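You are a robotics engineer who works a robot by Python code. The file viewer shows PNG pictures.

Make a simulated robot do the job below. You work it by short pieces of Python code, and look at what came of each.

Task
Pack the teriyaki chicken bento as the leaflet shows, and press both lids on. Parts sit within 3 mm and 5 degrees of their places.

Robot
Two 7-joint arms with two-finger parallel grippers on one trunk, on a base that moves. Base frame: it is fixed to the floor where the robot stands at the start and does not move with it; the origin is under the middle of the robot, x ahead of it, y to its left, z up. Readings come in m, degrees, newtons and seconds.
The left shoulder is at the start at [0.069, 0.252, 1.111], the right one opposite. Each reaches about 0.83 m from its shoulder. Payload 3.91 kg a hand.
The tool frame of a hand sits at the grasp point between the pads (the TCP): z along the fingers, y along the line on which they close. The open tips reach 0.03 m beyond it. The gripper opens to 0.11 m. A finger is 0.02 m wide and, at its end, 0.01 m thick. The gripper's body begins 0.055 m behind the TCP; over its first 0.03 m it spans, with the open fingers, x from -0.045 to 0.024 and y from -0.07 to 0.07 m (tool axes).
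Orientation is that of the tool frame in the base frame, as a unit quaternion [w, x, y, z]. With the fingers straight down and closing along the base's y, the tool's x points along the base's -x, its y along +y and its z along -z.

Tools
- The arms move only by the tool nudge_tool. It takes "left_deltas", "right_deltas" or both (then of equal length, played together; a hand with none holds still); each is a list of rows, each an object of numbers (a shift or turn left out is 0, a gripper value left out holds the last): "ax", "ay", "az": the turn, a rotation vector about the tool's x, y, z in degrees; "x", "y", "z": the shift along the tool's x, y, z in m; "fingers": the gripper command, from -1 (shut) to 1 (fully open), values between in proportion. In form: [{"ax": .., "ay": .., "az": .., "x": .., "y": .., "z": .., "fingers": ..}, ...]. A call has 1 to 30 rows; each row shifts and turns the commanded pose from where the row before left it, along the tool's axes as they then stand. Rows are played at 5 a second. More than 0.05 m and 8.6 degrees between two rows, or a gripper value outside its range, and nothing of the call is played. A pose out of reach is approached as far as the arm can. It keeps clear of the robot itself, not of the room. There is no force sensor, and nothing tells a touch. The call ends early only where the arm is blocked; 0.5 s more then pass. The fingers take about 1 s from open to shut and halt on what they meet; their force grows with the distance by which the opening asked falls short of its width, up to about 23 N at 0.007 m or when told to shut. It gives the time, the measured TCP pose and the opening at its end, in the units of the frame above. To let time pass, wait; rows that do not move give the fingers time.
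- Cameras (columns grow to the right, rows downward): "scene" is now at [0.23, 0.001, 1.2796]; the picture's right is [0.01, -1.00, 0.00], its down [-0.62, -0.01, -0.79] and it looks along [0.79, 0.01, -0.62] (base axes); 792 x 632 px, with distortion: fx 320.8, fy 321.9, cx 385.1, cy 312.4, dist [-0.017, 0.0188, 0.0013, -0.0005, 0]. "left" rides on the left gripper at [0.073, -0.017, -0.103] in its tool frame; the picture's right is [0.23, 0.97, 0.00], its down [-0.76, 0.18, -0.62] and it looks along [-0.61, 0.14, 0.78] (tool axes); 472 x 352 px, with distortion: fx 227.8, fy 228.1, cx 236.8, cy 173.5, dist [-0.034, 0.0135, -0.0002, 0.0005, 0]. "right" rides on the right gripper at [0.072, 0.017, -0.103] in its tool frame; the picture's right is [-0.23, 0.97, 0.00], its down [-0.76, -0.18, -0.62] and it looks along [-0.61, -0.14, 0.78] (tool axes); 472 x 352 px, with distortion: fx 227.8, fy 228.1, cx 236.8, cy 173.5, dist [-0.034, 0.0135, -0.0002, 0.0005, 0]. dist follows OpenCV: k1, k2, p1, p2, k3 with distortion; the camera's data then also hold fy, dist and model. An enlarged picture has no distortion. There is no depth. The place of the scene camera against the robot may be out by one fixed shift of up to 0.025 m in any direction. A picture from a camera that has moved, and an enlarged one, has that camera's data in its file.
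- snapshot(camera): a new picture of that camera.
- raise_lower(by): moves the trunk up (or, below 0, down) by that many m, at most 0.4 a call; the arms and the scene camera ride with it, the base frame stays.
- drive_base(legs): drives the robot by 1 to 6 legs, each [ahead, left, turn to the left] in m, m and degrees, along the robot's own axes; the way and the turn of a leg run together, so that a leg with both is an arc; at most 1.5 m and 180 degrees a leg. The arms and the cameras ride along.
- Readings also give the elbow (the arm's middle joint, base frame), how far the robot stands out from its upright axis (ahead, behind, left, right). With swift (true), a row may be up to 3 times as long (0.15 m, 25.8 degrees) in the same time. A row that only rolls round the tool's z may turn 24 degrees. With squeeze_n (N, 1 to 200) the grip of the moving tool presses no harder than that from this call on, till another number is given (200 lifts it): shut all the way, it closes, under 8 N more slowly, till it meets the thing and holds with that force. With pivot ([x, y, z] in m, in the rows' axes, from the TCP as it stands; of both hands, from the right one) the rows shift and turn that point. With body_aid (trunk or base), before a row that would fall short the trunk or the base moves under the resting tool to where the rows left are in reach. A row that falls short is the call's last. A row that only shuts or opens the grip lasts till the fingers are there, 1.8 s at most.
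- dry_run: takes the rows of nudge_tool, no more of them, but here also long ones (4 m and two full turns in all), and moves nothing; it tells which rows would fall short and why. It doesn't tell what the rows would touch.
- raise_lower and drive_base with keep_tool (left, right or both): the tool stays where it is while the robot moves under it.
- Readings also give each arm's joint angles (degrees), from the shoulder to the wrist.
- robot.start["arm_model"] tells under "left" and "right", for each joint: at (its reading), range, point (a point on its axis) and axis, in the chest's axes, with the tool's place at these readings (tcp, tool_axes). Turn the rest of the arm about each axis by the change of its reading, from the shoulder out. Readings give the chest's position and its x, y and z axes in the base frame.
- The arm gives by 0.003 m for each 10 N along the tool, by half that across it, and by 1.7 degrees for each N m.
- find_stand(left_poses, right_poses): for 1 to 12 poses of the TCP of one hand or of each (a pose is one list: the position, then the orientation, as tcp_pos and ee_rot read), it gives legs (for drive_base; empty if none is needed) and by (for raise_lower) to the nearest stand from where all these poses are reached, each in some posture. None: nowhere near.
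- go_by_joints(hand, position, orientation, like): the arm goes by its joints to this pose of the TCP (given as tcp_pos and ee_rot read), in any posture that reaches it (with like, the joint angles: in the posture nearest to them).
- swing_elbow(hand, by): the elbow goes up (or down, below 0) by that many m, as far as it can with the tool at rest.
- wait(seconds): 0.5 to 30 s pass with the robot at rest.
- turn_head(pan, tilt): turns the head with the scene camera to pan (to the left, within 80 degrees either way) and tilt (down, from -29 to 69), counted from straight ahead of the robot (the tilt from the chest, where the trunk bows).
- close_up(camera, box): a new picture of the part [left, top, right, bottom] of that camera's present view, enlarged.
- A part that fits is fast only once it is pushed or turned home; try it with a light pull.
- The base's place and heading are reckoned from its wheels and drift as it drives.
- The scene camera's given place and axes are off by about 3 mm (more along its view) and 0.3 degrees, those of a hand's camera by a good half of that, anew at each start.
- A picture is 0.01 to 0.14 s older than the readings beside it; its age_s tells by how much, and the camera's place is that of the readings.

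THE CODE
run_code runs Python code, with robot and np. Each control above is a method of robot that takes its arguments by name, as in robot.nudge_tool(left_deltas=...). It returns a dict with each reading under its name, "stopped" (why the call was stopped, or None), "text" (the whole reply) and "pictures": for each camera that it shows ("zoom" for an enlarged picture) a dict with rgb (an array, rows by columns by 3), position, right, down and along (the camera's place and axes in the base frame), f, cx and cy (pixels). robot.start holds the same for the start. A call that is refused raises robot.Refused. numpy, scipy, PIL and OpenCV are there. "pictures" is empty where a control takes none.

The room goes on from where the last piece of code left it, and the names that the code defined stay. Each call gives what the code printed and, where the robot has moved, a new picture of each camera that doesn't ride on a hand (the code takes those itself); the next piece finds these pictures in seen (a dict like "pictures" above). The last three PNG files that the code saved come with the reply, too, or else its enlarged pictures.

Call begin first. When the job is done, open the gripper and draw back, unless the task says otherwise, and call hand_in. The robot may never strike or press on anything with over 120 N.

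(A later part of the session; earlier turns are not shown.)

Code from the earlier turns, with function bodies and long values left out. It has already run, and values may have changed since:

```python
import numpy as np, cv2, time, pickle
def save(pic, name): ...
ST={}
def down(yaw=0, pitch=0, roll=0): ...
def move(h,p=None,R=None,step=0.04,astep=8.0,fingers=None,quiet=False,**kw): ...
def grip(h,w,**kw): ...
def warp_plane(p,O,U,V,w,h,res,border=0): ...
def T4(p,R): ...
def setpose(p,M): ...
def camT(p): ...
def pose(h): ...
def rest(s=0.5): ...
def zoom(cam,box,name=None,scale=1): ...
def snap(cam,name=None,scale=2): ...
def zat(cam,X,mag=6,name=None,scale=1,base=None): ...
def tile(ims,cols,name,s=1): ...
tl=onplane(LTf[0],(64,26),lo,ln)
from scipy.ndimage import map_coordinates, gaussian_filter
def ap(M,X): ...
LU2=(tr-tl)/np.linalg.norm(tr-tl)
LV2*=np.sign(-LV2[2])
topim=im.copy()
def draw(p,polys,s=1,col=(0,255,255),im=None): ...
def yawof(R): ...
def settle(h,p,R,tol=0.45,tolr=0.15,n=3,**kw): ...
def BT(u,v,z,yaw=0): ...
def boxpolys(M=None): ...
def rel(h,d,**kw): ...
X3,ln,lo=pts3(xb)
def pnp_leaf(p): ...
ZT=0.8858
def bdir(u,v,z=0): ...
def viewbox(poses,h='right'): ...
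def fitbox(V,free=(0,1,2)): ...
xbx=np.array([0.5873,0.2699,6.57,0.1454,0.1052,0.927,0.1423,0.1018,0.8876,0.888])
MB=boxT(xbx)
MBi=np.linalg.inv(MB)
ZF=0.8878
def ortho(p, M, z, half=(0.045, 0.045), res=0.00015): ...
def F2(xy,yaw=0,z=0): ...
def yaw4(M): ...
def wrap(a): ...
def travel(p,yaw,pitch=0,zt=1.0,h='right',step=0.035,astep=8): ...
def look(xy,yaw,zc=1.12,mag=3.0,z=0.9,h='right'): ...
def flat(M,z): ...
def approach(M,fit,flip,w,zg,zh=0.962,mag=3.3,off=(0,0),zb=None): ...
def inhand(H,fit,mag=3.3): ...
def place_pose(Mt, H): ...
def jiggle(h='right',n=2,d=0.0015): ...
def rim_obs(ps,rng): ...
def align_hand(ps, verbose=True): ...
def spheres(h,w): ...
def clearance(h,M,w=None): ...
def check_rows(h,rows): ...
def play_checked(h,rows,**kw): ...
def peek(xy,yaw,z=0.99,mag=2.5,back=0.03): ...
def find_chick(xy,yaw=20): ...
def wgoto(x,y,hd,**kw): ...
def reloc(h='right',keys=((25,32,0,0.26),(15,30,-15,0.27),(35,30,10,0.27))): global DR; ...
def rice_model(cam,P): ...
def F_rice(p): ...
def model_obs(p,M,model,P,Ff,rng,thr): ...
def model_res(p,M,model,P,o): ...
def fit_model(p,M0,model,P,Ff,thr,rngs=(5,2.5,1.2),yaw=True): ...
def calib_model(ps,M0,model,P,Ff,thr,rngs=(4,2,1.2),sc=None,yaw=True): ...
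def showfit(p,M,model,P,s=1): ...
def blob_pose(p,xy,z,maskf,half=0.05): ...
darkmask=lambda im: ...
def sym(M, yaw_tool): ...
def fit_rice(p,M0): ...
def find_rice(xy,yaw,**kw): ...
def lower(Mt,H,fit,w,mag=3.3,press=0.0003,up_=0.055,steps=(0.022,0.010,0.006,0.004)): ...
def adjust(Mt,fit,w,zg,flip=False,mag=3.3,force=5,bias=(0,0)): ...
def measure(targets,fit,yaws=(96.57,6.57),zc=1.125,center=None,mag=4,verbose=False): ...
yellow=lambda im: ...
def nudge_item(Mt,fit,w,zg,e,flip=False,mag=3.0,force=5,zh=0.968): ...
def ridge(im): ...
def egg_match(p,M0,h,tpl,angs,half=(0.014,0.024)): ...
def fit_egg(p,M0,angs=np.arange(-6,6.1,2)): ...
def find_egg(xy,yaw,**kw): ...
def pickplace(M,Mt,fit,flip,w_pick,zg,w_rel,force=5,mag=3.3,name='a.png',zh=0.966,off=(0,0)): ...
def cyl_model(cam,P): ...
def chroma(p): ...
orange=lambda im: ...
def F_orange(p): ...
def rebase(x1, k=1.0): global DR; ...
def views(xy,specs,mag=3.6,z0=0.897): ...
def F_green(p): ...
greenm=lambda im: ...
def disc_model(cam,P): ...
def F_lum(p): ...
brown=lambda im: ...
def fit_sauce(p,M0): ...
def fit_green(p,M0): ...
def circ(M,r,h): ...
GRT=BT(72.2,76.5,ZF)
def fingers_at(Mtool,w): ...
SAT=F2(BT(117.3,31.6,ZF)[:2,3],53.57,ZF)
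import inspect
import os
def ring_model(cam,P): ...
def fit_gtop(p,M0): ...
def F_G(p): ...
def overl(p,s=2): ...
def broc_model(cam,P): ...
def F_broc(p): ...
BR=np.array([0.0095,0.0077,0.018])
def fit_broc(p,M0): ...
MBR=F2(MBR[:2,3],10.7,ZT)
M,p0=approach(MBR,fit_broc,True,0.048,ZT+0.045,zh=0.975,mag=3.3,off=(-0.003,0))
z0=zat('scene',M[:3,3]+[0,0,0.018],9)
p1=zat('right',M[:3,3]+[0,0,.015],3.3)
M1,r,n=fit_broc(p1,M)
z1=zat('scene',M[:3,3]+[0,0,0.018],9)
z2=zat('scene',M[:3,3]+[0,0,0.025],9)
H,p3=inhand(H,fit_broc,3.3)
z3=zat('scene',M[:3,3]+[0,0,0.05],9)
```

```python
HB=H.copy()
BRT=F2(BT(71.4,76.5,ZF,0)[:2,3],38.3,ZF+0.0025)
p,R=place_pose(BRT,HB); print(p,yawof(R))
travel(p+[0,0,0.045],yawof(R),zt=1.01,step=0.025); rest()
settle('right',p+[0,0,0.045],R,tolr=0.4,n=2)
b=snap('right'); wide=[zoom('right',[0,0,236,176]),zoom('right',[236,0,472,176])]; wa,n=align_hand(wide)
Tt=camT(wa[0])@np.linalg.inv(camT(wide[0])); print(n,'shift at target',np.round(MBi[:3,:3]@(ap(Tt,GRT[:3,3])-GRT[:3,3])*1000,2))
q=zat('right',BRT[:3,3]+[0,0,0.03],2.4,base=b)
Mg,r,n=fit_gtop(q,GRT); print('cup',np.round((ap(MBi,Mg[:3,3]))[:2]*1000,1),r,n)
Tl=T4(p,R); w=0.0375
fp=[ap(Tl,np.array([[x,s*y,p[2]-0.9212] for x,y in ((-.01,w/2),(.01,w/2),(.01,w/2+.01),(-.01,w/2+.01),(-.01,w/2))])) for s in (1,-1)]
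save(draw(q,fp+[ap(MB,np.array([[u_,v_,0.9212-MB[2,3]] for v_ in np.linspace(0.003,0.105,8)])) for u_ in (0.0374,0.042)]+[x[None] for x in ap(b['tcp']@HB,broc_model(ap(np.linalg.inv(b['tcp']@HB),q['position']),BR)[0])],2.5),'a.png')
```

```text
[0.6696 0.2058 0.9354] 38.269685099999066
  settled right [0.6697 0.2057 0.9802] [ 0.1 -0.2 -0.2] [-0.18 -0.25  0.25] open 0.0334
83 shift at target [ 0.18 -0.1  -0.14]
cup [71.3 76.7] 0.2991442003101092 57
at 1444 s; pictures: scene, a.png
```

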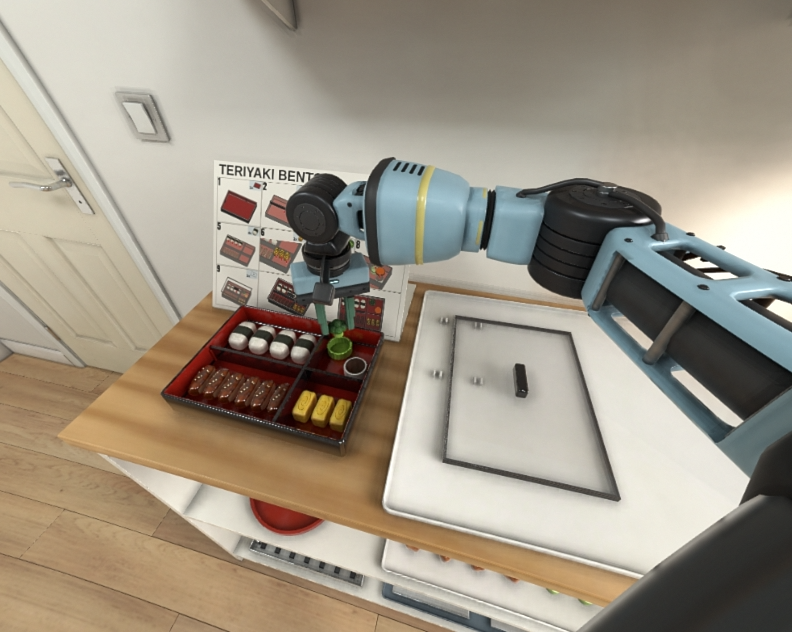

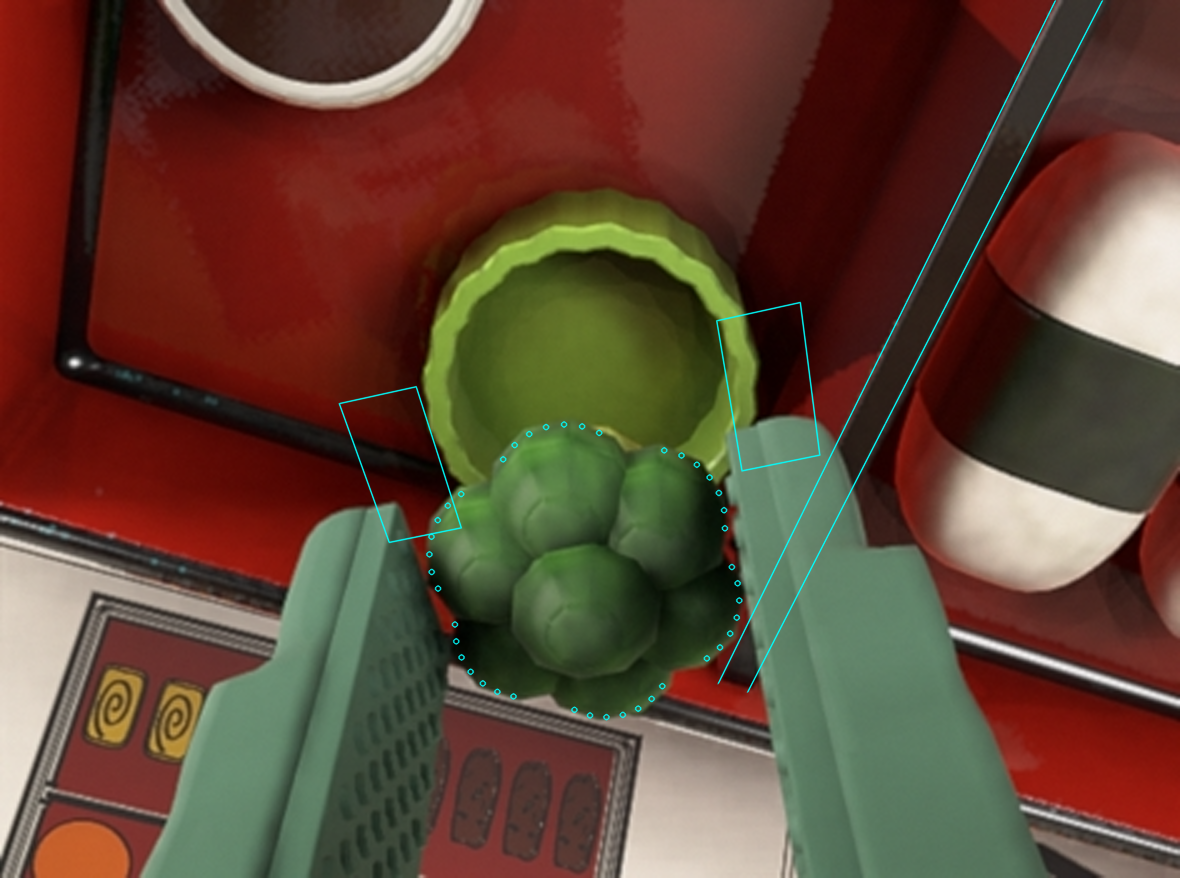

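```python
ims=[]
for dz in (0.028,0.014,0.006,0.003,0.0015,0.0):
    move('right',p+[0,0,dz],R if dz>0.02 else pose('right')[1],step=0.006 if dz>0.005 else 0.001,quiet=True); snap('right')
    if dz<=0.003:
        rest(); b=snap('right'); q=zoom('right',[170,125,300,222]); ims.append(q)
        print(dz,np.round((pose('right')[0]-p)*1000,1),ST['right_opening'])
Mh=q['tcp']@HB
zs=zat('scene',BRT[:3,3]+[0,0,0.02],9)
tile([showfit(i,i['tcp']@HB,broc_model,BR) for i in ims]+[cv2.resize(zs['rgb'],(441,352))],3,'a.png',1.1)
```

```text
0.003 [ 0.1 -0.   2.9] 0.0334
0.0015 [-0.   0.   1.6] 0.0334
0.0 [-0.  0.  0.] 0.0334
at 1451 s; pictures: scene, a.png
```

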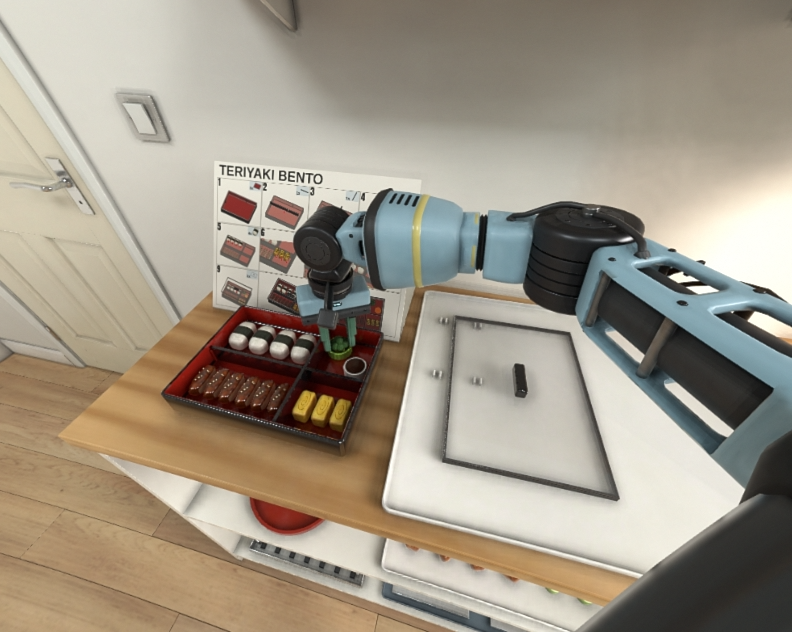

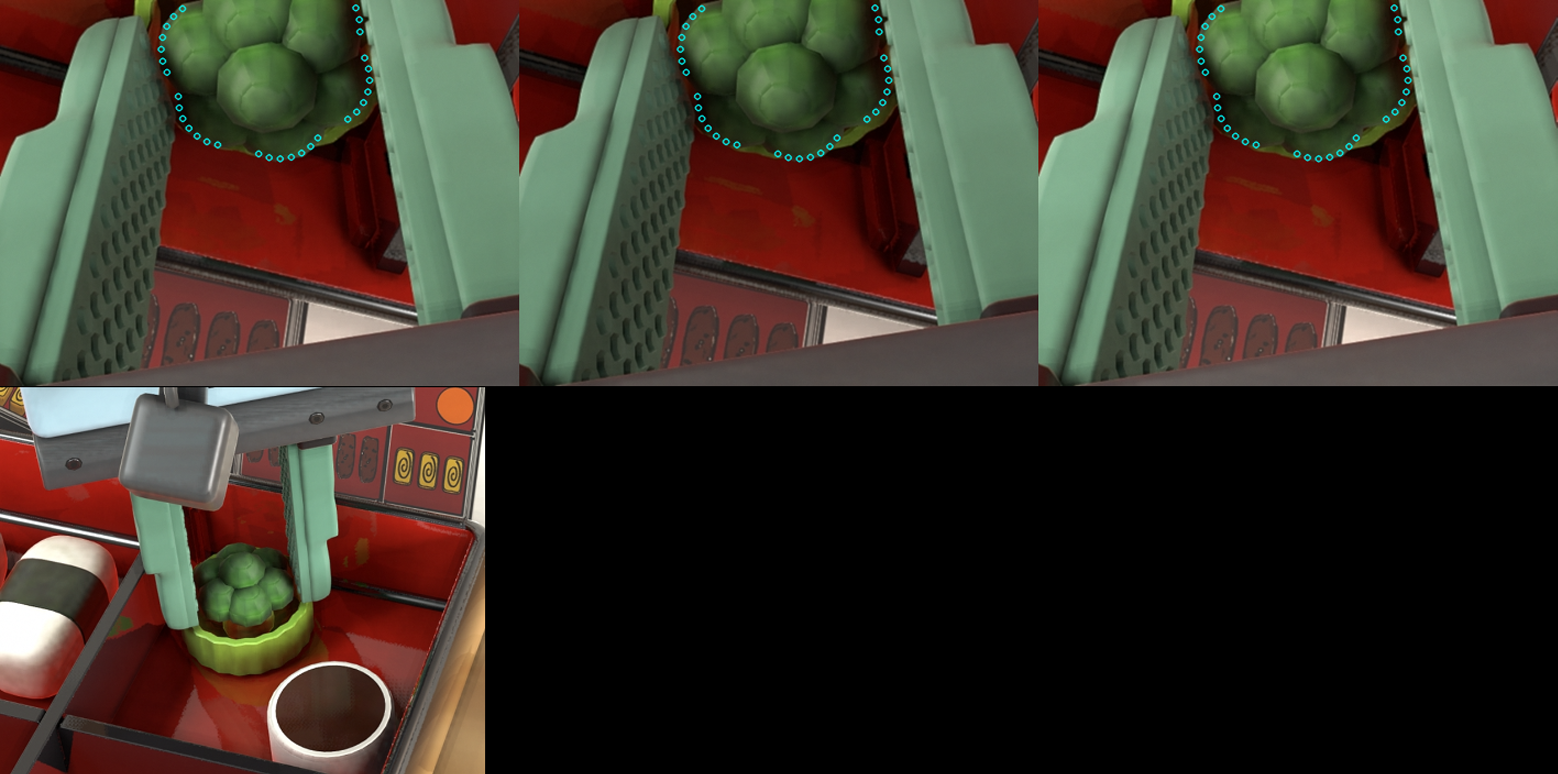

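```python
rel('right',[0,0,-0.0004],quiet=True); rest()
qa=zat('right',BRT[:3,3]+[0,0,0.02],3.3)
grip('right',0.0375); rest(); print(ST['right_opening'])
qb=zat('right',BRT[:3,3]+[0,0,0.02],3.3)
ax=pose('right')[1][:,1]; ax=ax*np.sign(ax@bdir(1,0))
rel('right',ax*0.0004,quiet=True)
rel('right',[0,0,0.02],step=0.004,quiet=True); rel('right',[0,0,0.035],step=0.01,quiet=True); rest()
qc=zat('right',BRT[:3,3]+[0,0,0.02],3.3); zs=zat('scene',BRT[:3,3]+[0,0,0.02],9)
tile([showfit(i,BRT,broc_model,BR) for i in (qa,qb,qc)]+[cv2.resize(zs['rgb'],(441,352))],2,'a.png',1.4)
```

```text
0.038
at 1456 s; pictures: scene, a.png
```

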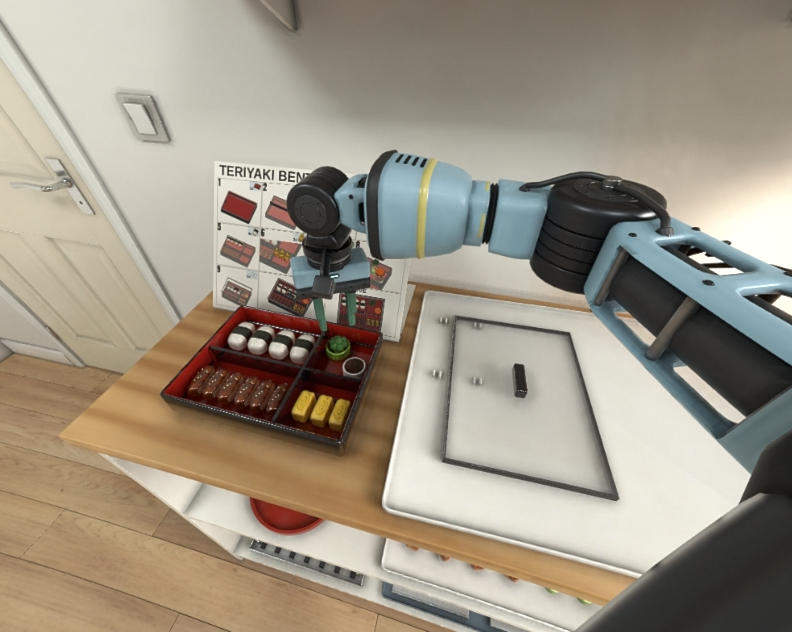

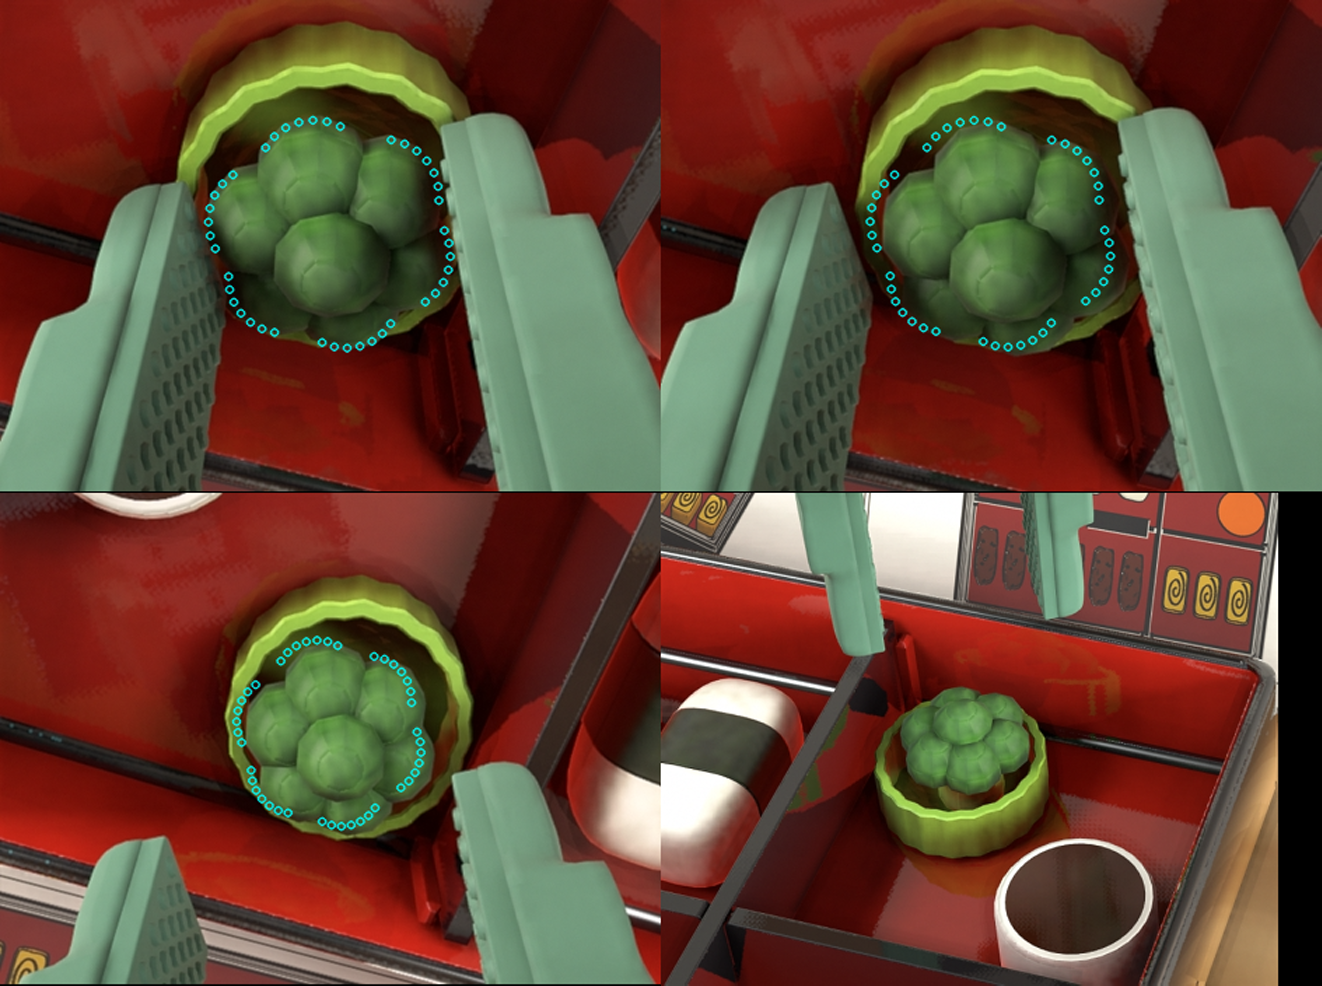

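```python
grip('right',0.10)
rel('right',[0,0,0.05],quiet=True)
travel(ap(MB,[0.07,0.0,0])[:2].tolist()+[1.04],10,zt=1.03)
VB=viewbox([(70,20,1.04,10),(80,10,1.04,60),(20,0,1.05,90),(0,10,1.05,10)])
x1=fitbox(VB); print(x1[:3],xbx[:3],len(VB))
```

```text
box [0.5866 0.2719 6.8134 0.1454 0.1052 0.927  0.1423 0.1018 0.8876 0.888 ] 840 0.45 shift uv [-2.06 -0.42] 0.243
[0.5866 0.2719 6.8134] [0.5873 0.2699 6.57  ] 4
at 1467 s; pictures: scene, 3283_zoom.png, 3284_zoom.png, 3285_zoom.png
```

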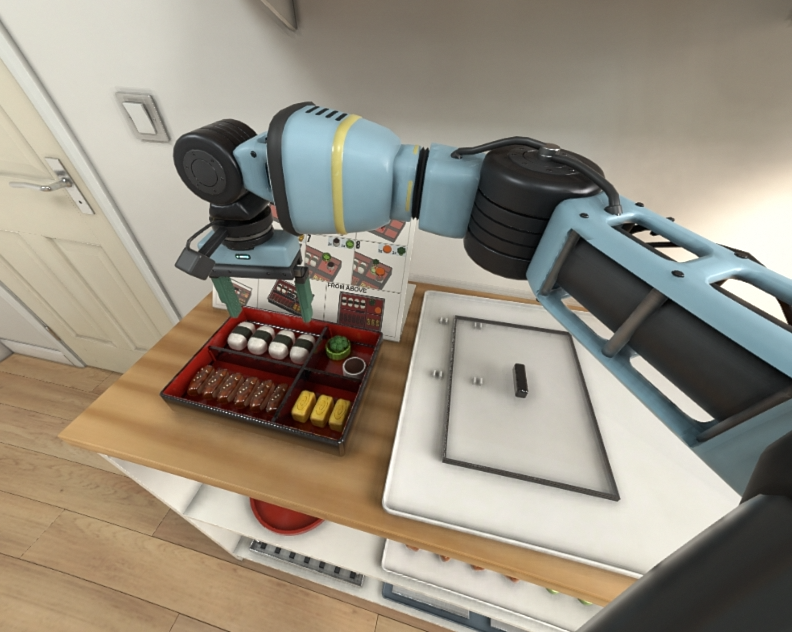

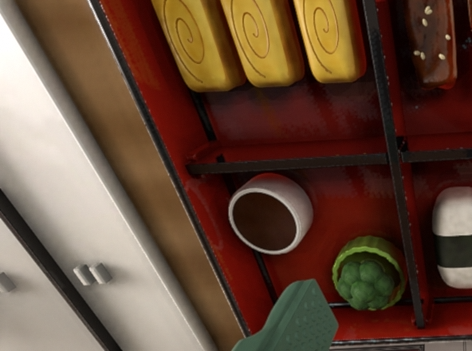

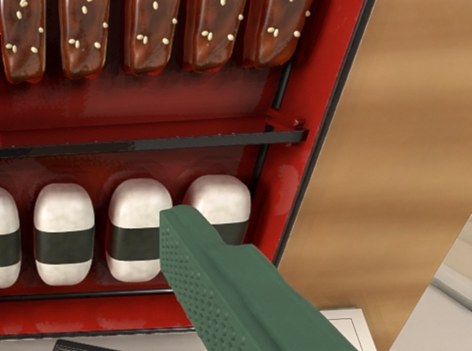

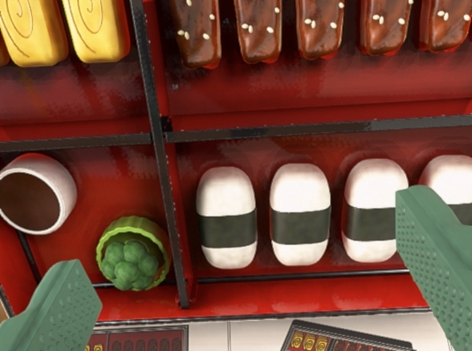

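```python
rebase(x1,1.0)
def broc_ortho(p,c,z):
    im=ortho(p,F2(c[:2],yaw4(MB)),z,(0.027,0.027),0.00015); return im
outs=[]
for k,(yaw,uv) in enumerate(((96.57,(72,70)),(6.57,(72,66)),(140,(72,70)))):
    look(BT(*uv,ZF,0)[:2,3],yaw,1.125); jiggle(n=2); b=snap('right')
    wide=[zoom('right',[0,0,236,176]),zoom('right',[236,0,472,176])]; wa,n=align_hand(wide)
    p=zat('right',BT(95,52,0.915,0)[:3,3],2.6,base=b); pa=setpose(p,camT(wa[0]))
    for q,nm in ((p,'readings'),(pa,'aligned')):
        print(yaw,nm,[ (np.round((ap(MBi,f(q,t)[0][:3,3])-ap(MBi,t[:3,3]))[:2]*1000,1)) for f,t in ((fit_sauce,SAT),(fit_gtop,GRT))])
    q=zat('right',GRT[:3,3]+[0,0,0.02],5,base=b); Mg=fit_gtop(q,GRT)[0]
    Mb=F2(Mg[:2,3],36.57,ZF+0.0025); outs.append(draw(q,[x[None] for x in ap(Mb,broc_model(ap(np.linalg.inv(Mb),q['position']),BR)[0])]+[ap(Mb,np.array([[0,0,0.031]]))],1.1))
tile(outs,3,'a.png',1)
```

```text
96.57 readings [array([ 1.5, -0.5]), array([-1.5, -1.2])]
96.57 aligned [array([ 1.6, -0.7]), array([-1.4, -1.5])]
6.57 readings [array([ 0.8, -0.1]), array([-2.2, -0.7])]
6.57 aligned [array([1.7, 0.3]), array([-1.4, -0.3])]
140 readings [array([ 1.8, -0.7]), array([-1.3, -1.4])]
140 aligned [array([1.9, 0.2]), array([-1.3, -0.5])]
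at 1485 s; pictures: scene, a.png
```

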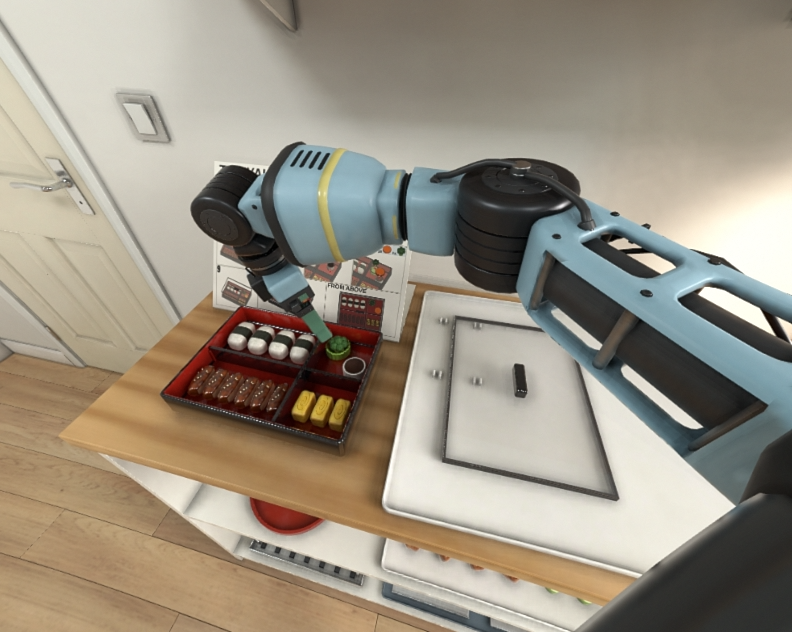

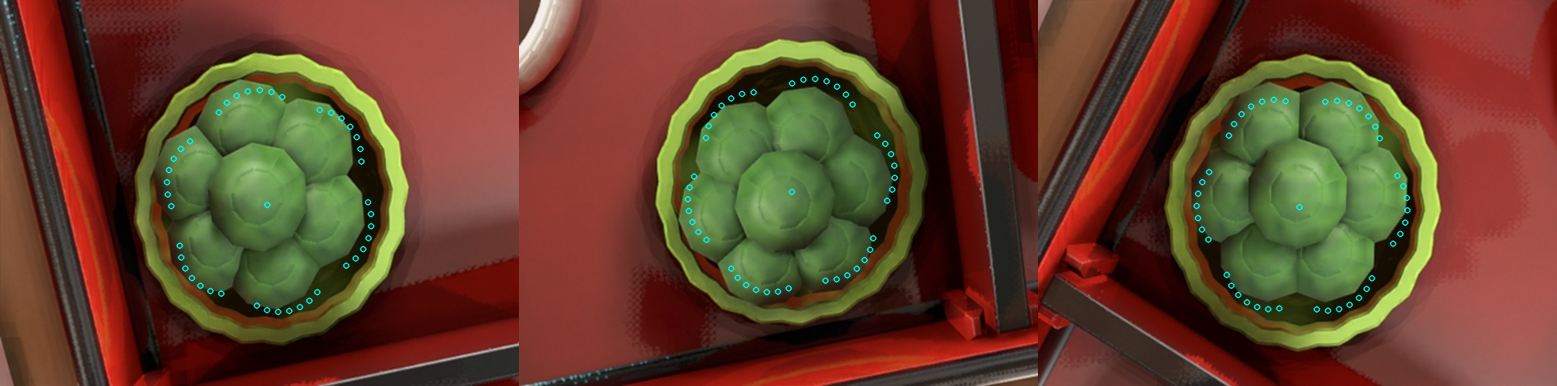

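```python
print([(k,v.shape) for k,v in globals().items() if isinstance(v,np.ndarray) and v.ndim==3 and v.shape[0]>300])
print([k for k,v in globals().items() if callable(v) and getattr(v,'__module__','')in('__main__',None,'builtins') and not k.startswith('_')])
print(os.listdir('/workdir/pics')[:5],len(os.listdir('/workdir/pics')), [f for f in os.listdir('/workdir/pics') if not f[0].isdigit()])
```

```text
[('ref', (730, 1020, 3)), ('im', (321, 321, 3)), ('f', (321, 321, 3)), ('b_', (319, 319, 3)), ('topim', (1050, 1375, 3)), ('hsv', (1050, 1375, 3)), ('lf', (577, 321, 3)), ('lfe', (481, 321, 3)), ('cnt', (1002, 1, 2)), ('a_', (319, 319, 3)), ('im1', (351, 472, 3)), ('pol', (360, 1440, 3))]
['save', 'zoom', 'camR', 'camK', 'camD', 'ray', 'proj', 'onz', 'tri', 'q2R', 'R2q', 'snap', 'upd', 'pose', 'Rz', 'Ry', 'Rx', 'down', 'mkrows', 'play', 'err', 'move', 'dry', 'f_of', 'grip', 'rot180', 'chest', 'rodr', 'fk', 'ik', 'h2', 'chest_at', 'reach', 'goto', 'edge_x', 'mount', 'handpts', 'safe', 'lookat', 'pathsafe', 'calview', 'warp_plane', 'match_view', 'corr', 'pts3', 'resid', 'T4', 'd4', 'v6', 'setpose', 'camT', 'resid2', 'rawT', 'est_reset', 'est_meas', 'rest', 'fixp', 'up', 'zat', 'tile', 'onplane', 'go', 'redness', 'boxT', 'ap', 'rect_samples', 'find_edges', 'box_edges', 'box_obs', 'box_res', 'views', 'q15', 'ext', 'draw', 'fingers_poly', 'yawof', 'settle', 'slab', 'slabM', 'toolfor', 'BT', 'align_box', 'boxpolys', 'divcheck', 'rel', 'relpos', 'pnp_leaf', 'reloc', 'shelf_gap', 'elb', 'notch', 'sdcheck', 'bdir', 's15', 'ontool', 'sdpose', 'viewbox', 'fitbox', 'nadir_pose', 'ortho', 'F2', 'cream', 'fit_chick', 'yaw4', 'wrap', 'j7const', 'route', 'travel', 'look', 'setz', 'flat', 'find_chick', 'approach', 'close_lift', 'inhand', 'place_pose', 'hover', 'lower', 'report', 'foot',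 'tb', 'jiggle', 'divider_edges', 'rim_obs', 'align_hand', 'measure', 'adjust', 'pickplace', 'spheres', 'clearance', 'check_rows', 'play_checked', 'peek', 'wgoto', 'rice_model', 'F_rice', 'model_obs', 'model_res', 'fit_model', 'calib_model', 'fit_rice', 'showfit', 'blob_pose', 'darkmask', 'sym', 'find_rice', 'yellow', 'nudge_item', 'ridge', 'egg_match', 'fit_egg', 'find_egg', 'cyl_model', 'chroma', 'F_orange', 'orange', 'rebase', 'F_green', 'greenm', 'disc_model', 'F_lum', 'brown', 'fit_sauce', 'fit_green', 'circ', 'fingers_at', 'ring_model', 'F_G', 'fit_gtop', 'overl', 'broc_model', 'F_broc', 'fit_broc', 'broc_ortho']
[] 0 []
at 1485 s; pictures: none, as the robot has not moved
```

```python
save(topim,'a.png'); print([k for k in ('PX','sc','TOP','top_s','cx0','cy0','SCL') if k in globals()]); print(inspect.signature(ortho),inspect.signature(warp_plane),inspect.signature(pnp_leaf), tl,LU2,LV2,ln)
```

```text
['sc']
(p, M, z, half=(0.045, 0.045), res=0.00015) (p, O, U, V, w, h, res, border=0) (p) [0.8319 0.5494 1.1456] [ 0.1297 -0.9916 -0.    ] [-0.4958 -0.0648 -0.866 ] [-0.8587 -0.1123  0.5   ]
at 1485 s; pictures: a.png
```

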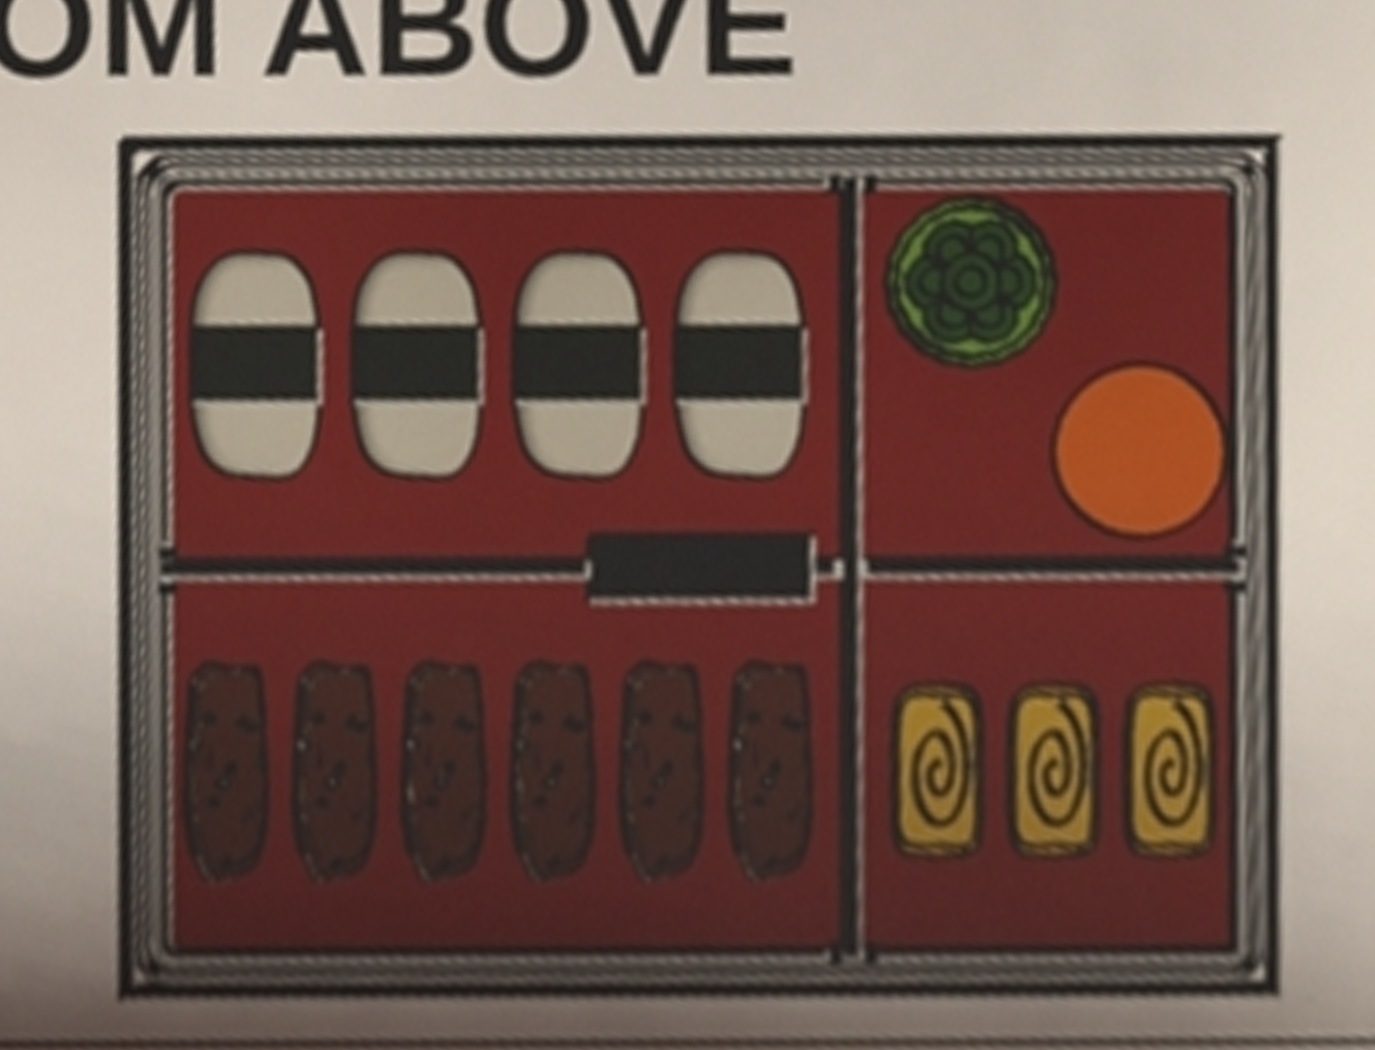

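```python
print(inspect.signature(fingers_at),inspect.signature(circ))
def fpoly(T,w,z,th=0.01):
    return [ap(T,np.array([[x,s*y,T[2,3]-z] for x,y in ((-.01,w/2),(.01,w/2),(.01,w/2+th),(-.01,w/2+th),(-.01,w/2))])) for s in (1,-1)]
def divlines(): return [ap(MB,np.array([[u_,v_,0.9212-MB[2,3]] for v_ in np.linspace(-0.105,0.105,16)])) for u_ in (0.0374,0.042)]+[ap(MB,np.array([[u_,v_,0.9212-MB[2,3]] for u_ in np.linspace(-0.145,0.145,16)])) for v_ in (-0.0023,0.0023)]
grip('right',0.045)
Ms=F2(BT(118.8,31.4,ZF,0)[:2,3],58.57,ZF); c=ap(Ms,[0.0065,0,0])
travel([c[0],c[1],0.972],58.57); settle('right',[c[0],c[1],0.968],down(58.57),tolr=0.4,n=2)
q=zat('right',Ms[:3,3]+[0,0,0.02],2.6); Ms,r,n=fit_sauce(q,Ms); print(np.round(ap(MBi,Ms[:3,3])*1000,1),r,n)
c=ap(Ms,[0.0065,0,0]); Tl=T4([c[0],c[1],0.934],down(58.57))
fp=fpoly(Tl,0.045,0.9285)[:]+fpoly(Tl,0.045,0.9212)
print([np.round([ap(MBi,f)[:,0].max()*1000,ap(MBi,f)[:,1].min()*1000],1) for f in fp[:2]])
save(draw(q,fp+divlines()+boxpolys(),2.2),'a.png')
```

```text
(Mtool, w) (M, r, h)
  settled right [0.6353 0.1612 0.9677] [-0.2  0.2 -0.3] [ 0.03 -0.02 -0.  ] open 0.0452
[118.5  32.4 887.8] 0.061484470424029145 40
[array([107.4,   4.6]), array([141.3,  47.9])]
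at 1494 s; pictures: scene, a.png
```

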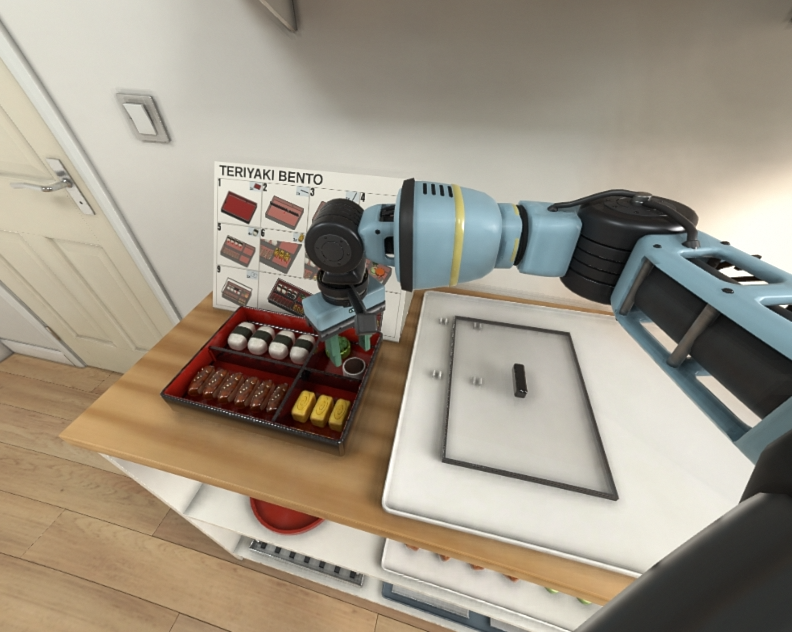

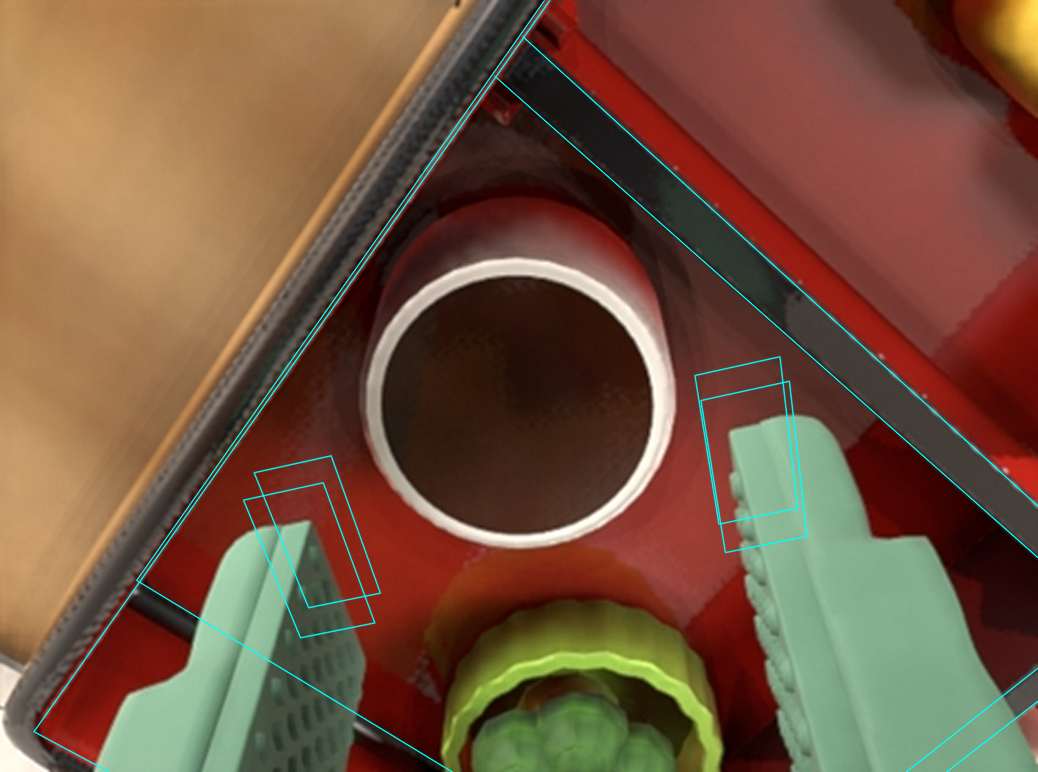

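```python
c=ap(Ms,[0.0065,0,0])+bdir(0.2,-0.3)
move('right',[c[0],c[1],0.945],down(58.57),step=0.007,quiet=True); snap('right'); move('right',[c[0],c[1],0.9345],pose('right')[1],step=0.004,quiet=True); rest()
p0=zat('right',Ms[:3,3]+[0,0,.02],3.3); M0,r,n=fit_sauce(p0,Ms); H0=np.linalg.inv(p0['tcp'])@M0; print(np.round(H0[:3,3]*1000,1),r)
grip('right',0.0,squeeze_n=4); rest(0.6); H1,p1=inhand(H0,fit_sauce,3.3); R=pose('right')[1]
d=bdir(-1.6,-0.1)-R@(H1[:3,3]-H0[:3,3]); d[2]=0
rel('right',[0,0,0.0015],step=0.001,quiet=True); rel('right',d,step=0.001,quiet=True); rel('right',[0,0,-0.0015],step=0.001,quiet=True); rest()
H1b,p1b=inhand(H1,fit_sauce,3.3)
grip('right',0.045); rest(); b=snap('right'); p2=zat('right',Ms[:3,3]+[0,0,.02],3.3,base=b); M2,r,n=fit_sauce(p2,p2['tcp']@H1); H2=np.linalg.inv(p2['tcp'])@M2
print('moved',np.round(MBi[:3,:3]@(d+R@(H2[:3,3]-H0[:3,3]))*1000,1)[:2],ST['right_opening'])
rel('right',[0,0,0.05],step=0.007,quiet=True)
tile([p0,p1b,p2],3,'a.png',1.1)
```

```text
[ 5.8 -0.2 47. ] 0.22129249851566757
 held 0.0377 [ 5.8  0.2 47. ] 180.0 0.21 40
 held 0.0377 [ 5.8  0.1 47. ] 180.0 0.22 40
moved [-1.6 -0.1] 0.0447
at 1503 s; pictures: scene, a.png
```

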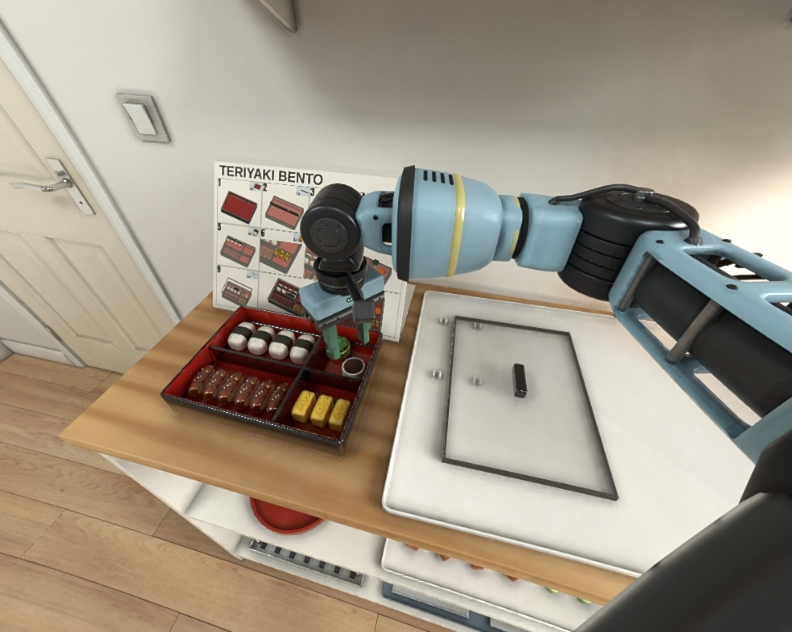

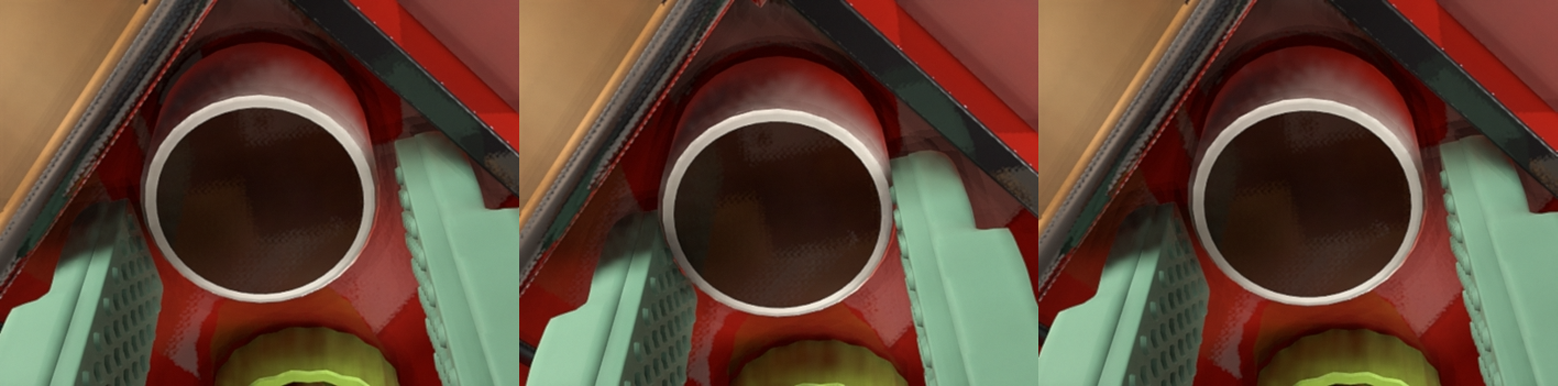

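```python
grip('right',0.0,squeeze_n=6); print(ST['right_opening'])
nn_=np.array([-.545,-.839]); tt_=np.array([.839,-.545])
def both():
    b=snap('right'); q=zat('right',BT(92,56,0.908,0)[:3,3],2.3,base=b)
    Mg,r,n=fit_gtop(q,BT(71,76,ZF,0)); Ms,r2,n2=fit_sauce(q,SAT); g=ap(MBi,Mg[:3,3])[:2]*1000; s=ap(MBi,Ms[:3,3])[:2]*1000
    print('green',np.round(g,1),round(r,2),n,'sauce',np.round(s,1),round(r2,2),n2,'diff',np.round(g-s,2)); return g,s,q
g=np.array([70.8,75.7]); cc=g+(22.6+10+1.8)*nn_+7*tt_
pw=BT(*cc,0.975,0)[:3,3]; travel(pw,63.57,zt=0.98); settle('right',pw-[0,0,0.012],down(63.57),tolr=0.4,n=2)
g0,s0,q=both()
Tl=T4(BT(*cc,0.9268,0)[:3,3],down(63.57))
save(draw(q,fpoly(Tl,0.0,0.9212)+fpoly(Tl,0.0,0.9039)+divlines(),2.2),'a.png')
```

```text
0.0011
  settled right [0.6368 0.2171 0.9631] [ 0.1 -0.2  0.1] [-0.01 -0.04  0.02] open 0.0011
green [70.5 76.4] 0.44 67 sauce [117.3  31.4] 0.11 27 diff [-46.83  44.94]
at 1510 s; pictures: scene, a.png
```

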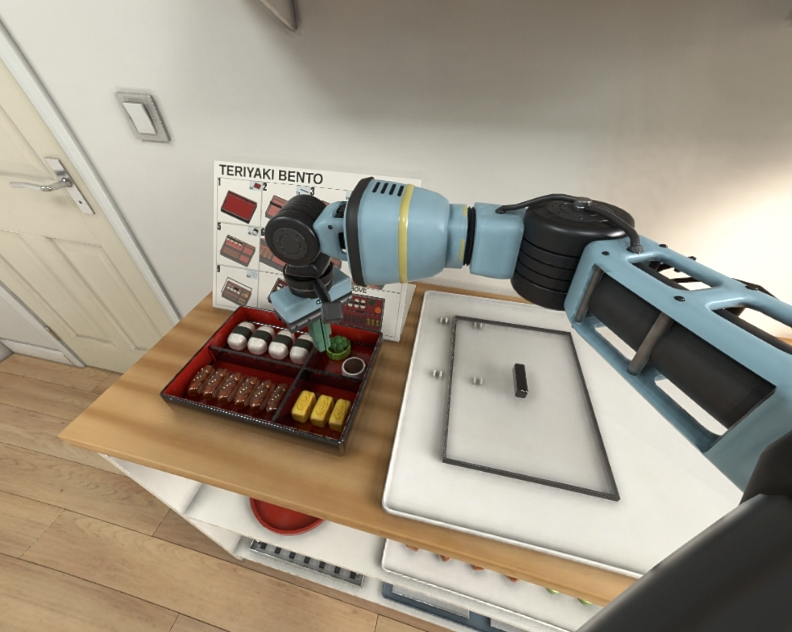

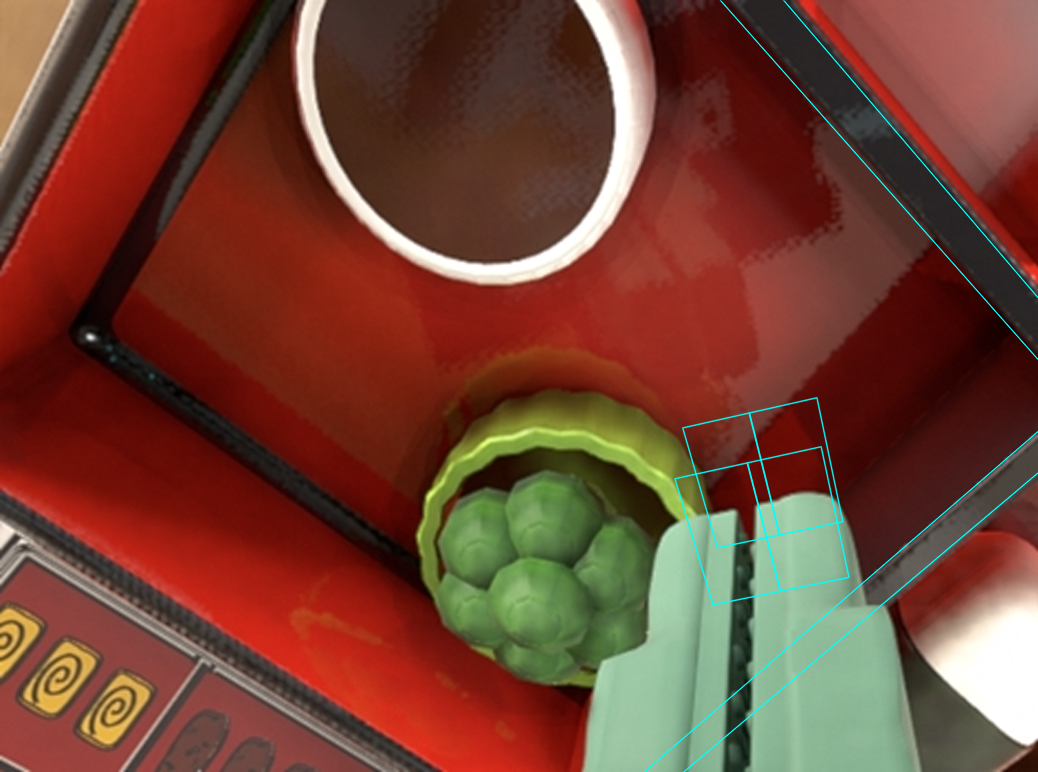

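```python
g=np.array([70.5,76.2]); cc=g+(22.6+10.5+1.5)*nn_+7.3*tt_
pw=BT(*cc,0.9270,0)[:3,3]
move('right',pw+[0,0,0.024],down(63.57),step=0.006,quiet=True); snap('right'); move('right',pw+[0,0,0.008],pose('right')[1],step=0.004,quiet=True); snap('right'); move('right',pw,pose('right')[1],step=0.003,quiet=True); rest()
def gpos():
    b=snap('right'); q=zoom('right',[120,30,300,164]); Mg,r,n=fit_gtop(q,BT(71,76,ZF,0)); return ap(np.linalg.inv(q['tcp']),Mg[:3,3]),q,r,n
h0,q0,r,n=gpos(); R=pose('right')[1]; tot=np.zeros(3); print(h0,r,n)
for k in range(4):
    d=bdir(*(-nn_*0.5)); rel('right',d,quiet=True); rest(); tot+=d
    h,q,r,n=gpos(); mv=MBi[:3,:3]@(tot+R@(h-h0))*1000; print(k,np.round(mv[:2],2),round(r,2),n)
    if mv[:2]@(-nn_)>0.3: break
tile([q0,q],2,'a.png',1.3)
```

```text
[-0.007  -0.0347  0.0394] 0.24177080017556818 35
0 [0.2  0.29] 0.25 35
at 1515 s; pictures: scene, a.png
```

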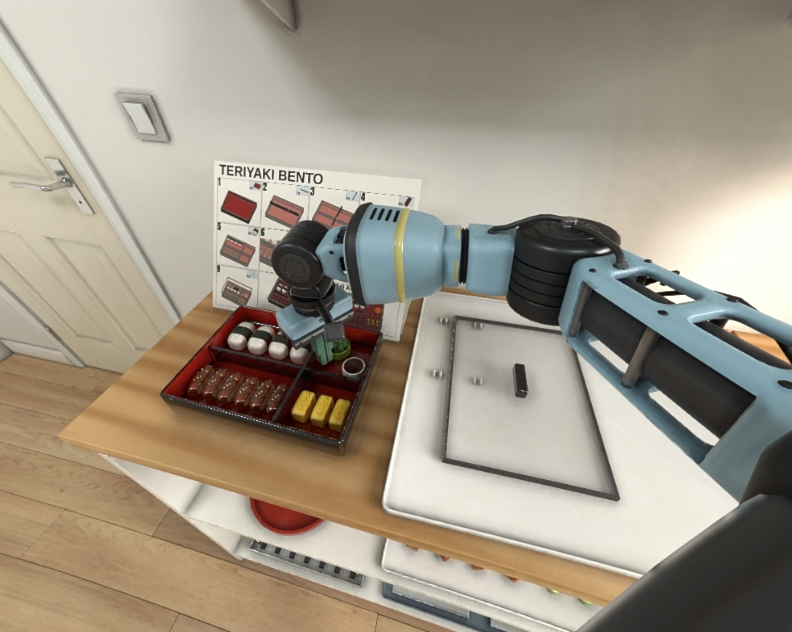

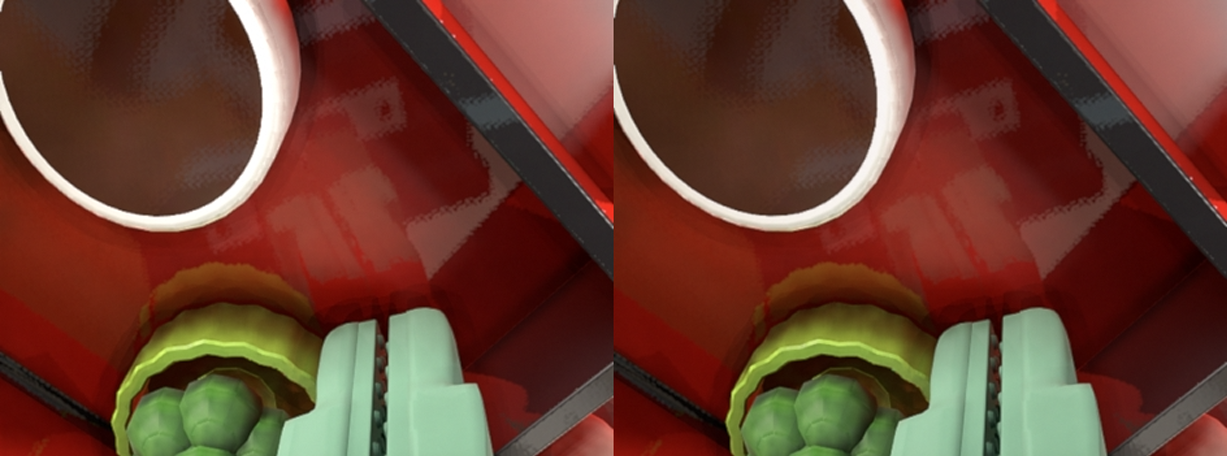

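```python
for k in range(4):
    d=bdir(0.55,-0.05); rel('right',d,quiet=True); rest(); tot+=d
    h,q,r,n=gpos(); mv=MBi[:3,:3]@(tot+R@(h-h0))*1000; print(k,np.round(mv[:2],2),round(r,2),n)
    if mv[0]>1.15 or mv[1]>0.95: break
rel('right',bdir(*(nn_*1.5+tt_*0.5)),quiet=True); rel('right',[0,0,0.05],step=0.007,quiet=True); grip('right',0.09)
def bfit(q,Mg):
    # broccoli head against the cup: edges of either sign
    def Fb(p):
        im=p['rgb'].astype(float)+5; return gaussian_filter(-np.log(im[...,2]),0.8)
    return fit_model(q,F2(Mg[:2,3],38.3,ZF+0.0025),broc_model,BR,Fb,0.03,rngs=(3,1.8,1.2),yaw=True)
def check_cups(specs=((96.57,(72,70)),(6.57,(72,66)),(140,(72,70)))):
    outs=[];res=[]
    for yaw,uv in specs:
        look(BT(*uv,ZF,0)[:2,3],yaw,1.125); jiggle(n=2); b=snap('right')
        wide=[zoom('right',[0,0,236,176]),zoom('right',[236,0,472,176])]; wa,n=align_hand(wide)
        p=setpose(zat('right',SAT[:3,3]+[0,0,0.02],4,base=b),camT(wa[0])); q=setpose(zat('right',GRT[:3,3]+[0,0,0.02],5,base=b),camT(wa[0]))
        Mg=fit_gtop(q,GRT)[0]; Ms=fit_sauce(p,SAT)[0]; Mb,r,n=bfit(q,Mg); e=lambda M,t:(ap(MBi,M[:3,3])-ap(MBi,t[:3,3]))[:2]*1000
        res.append(np.r_[e(Ms,SAT),e(Mg,GRT),e(Mb,GRT),wrap(yaw4(Mb)-36.57)]); print(yaw,np.round(res[-1],1),round(r,2),n)
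        outs.append(showfit(q,Mb,broc_model,BR,1.1))
    print('mean',np.round(np.mean(res,0),1)); tile(outs,3,'a.png',1); return np.mean(res,0)
EC=check_cups()
```

```text
0 [-0.06  0.2 ] 0.29 35
1 [-0.04  0.31] 0.26 34
2 [0.49 0.41] 0.25 34
3 [1.08 0.36] 0.27 34
96.57 [ 0.2 -0.6 -1.1  0.   0.2  1.   1.6] 0.57 38
6.57 [ 0.8  0.2 -0.5  0.6  0.7  1.8  1.4] 0.49 41
140 [ 0.8 -0.4 -0.7  0.2  0.6  1.2  1.5] 0.55 39
mean [ 0.6 -0.3 -0.8  0.3  0.5  1.3  1.5]
at 1538 s; pictures: scene, a.png
```

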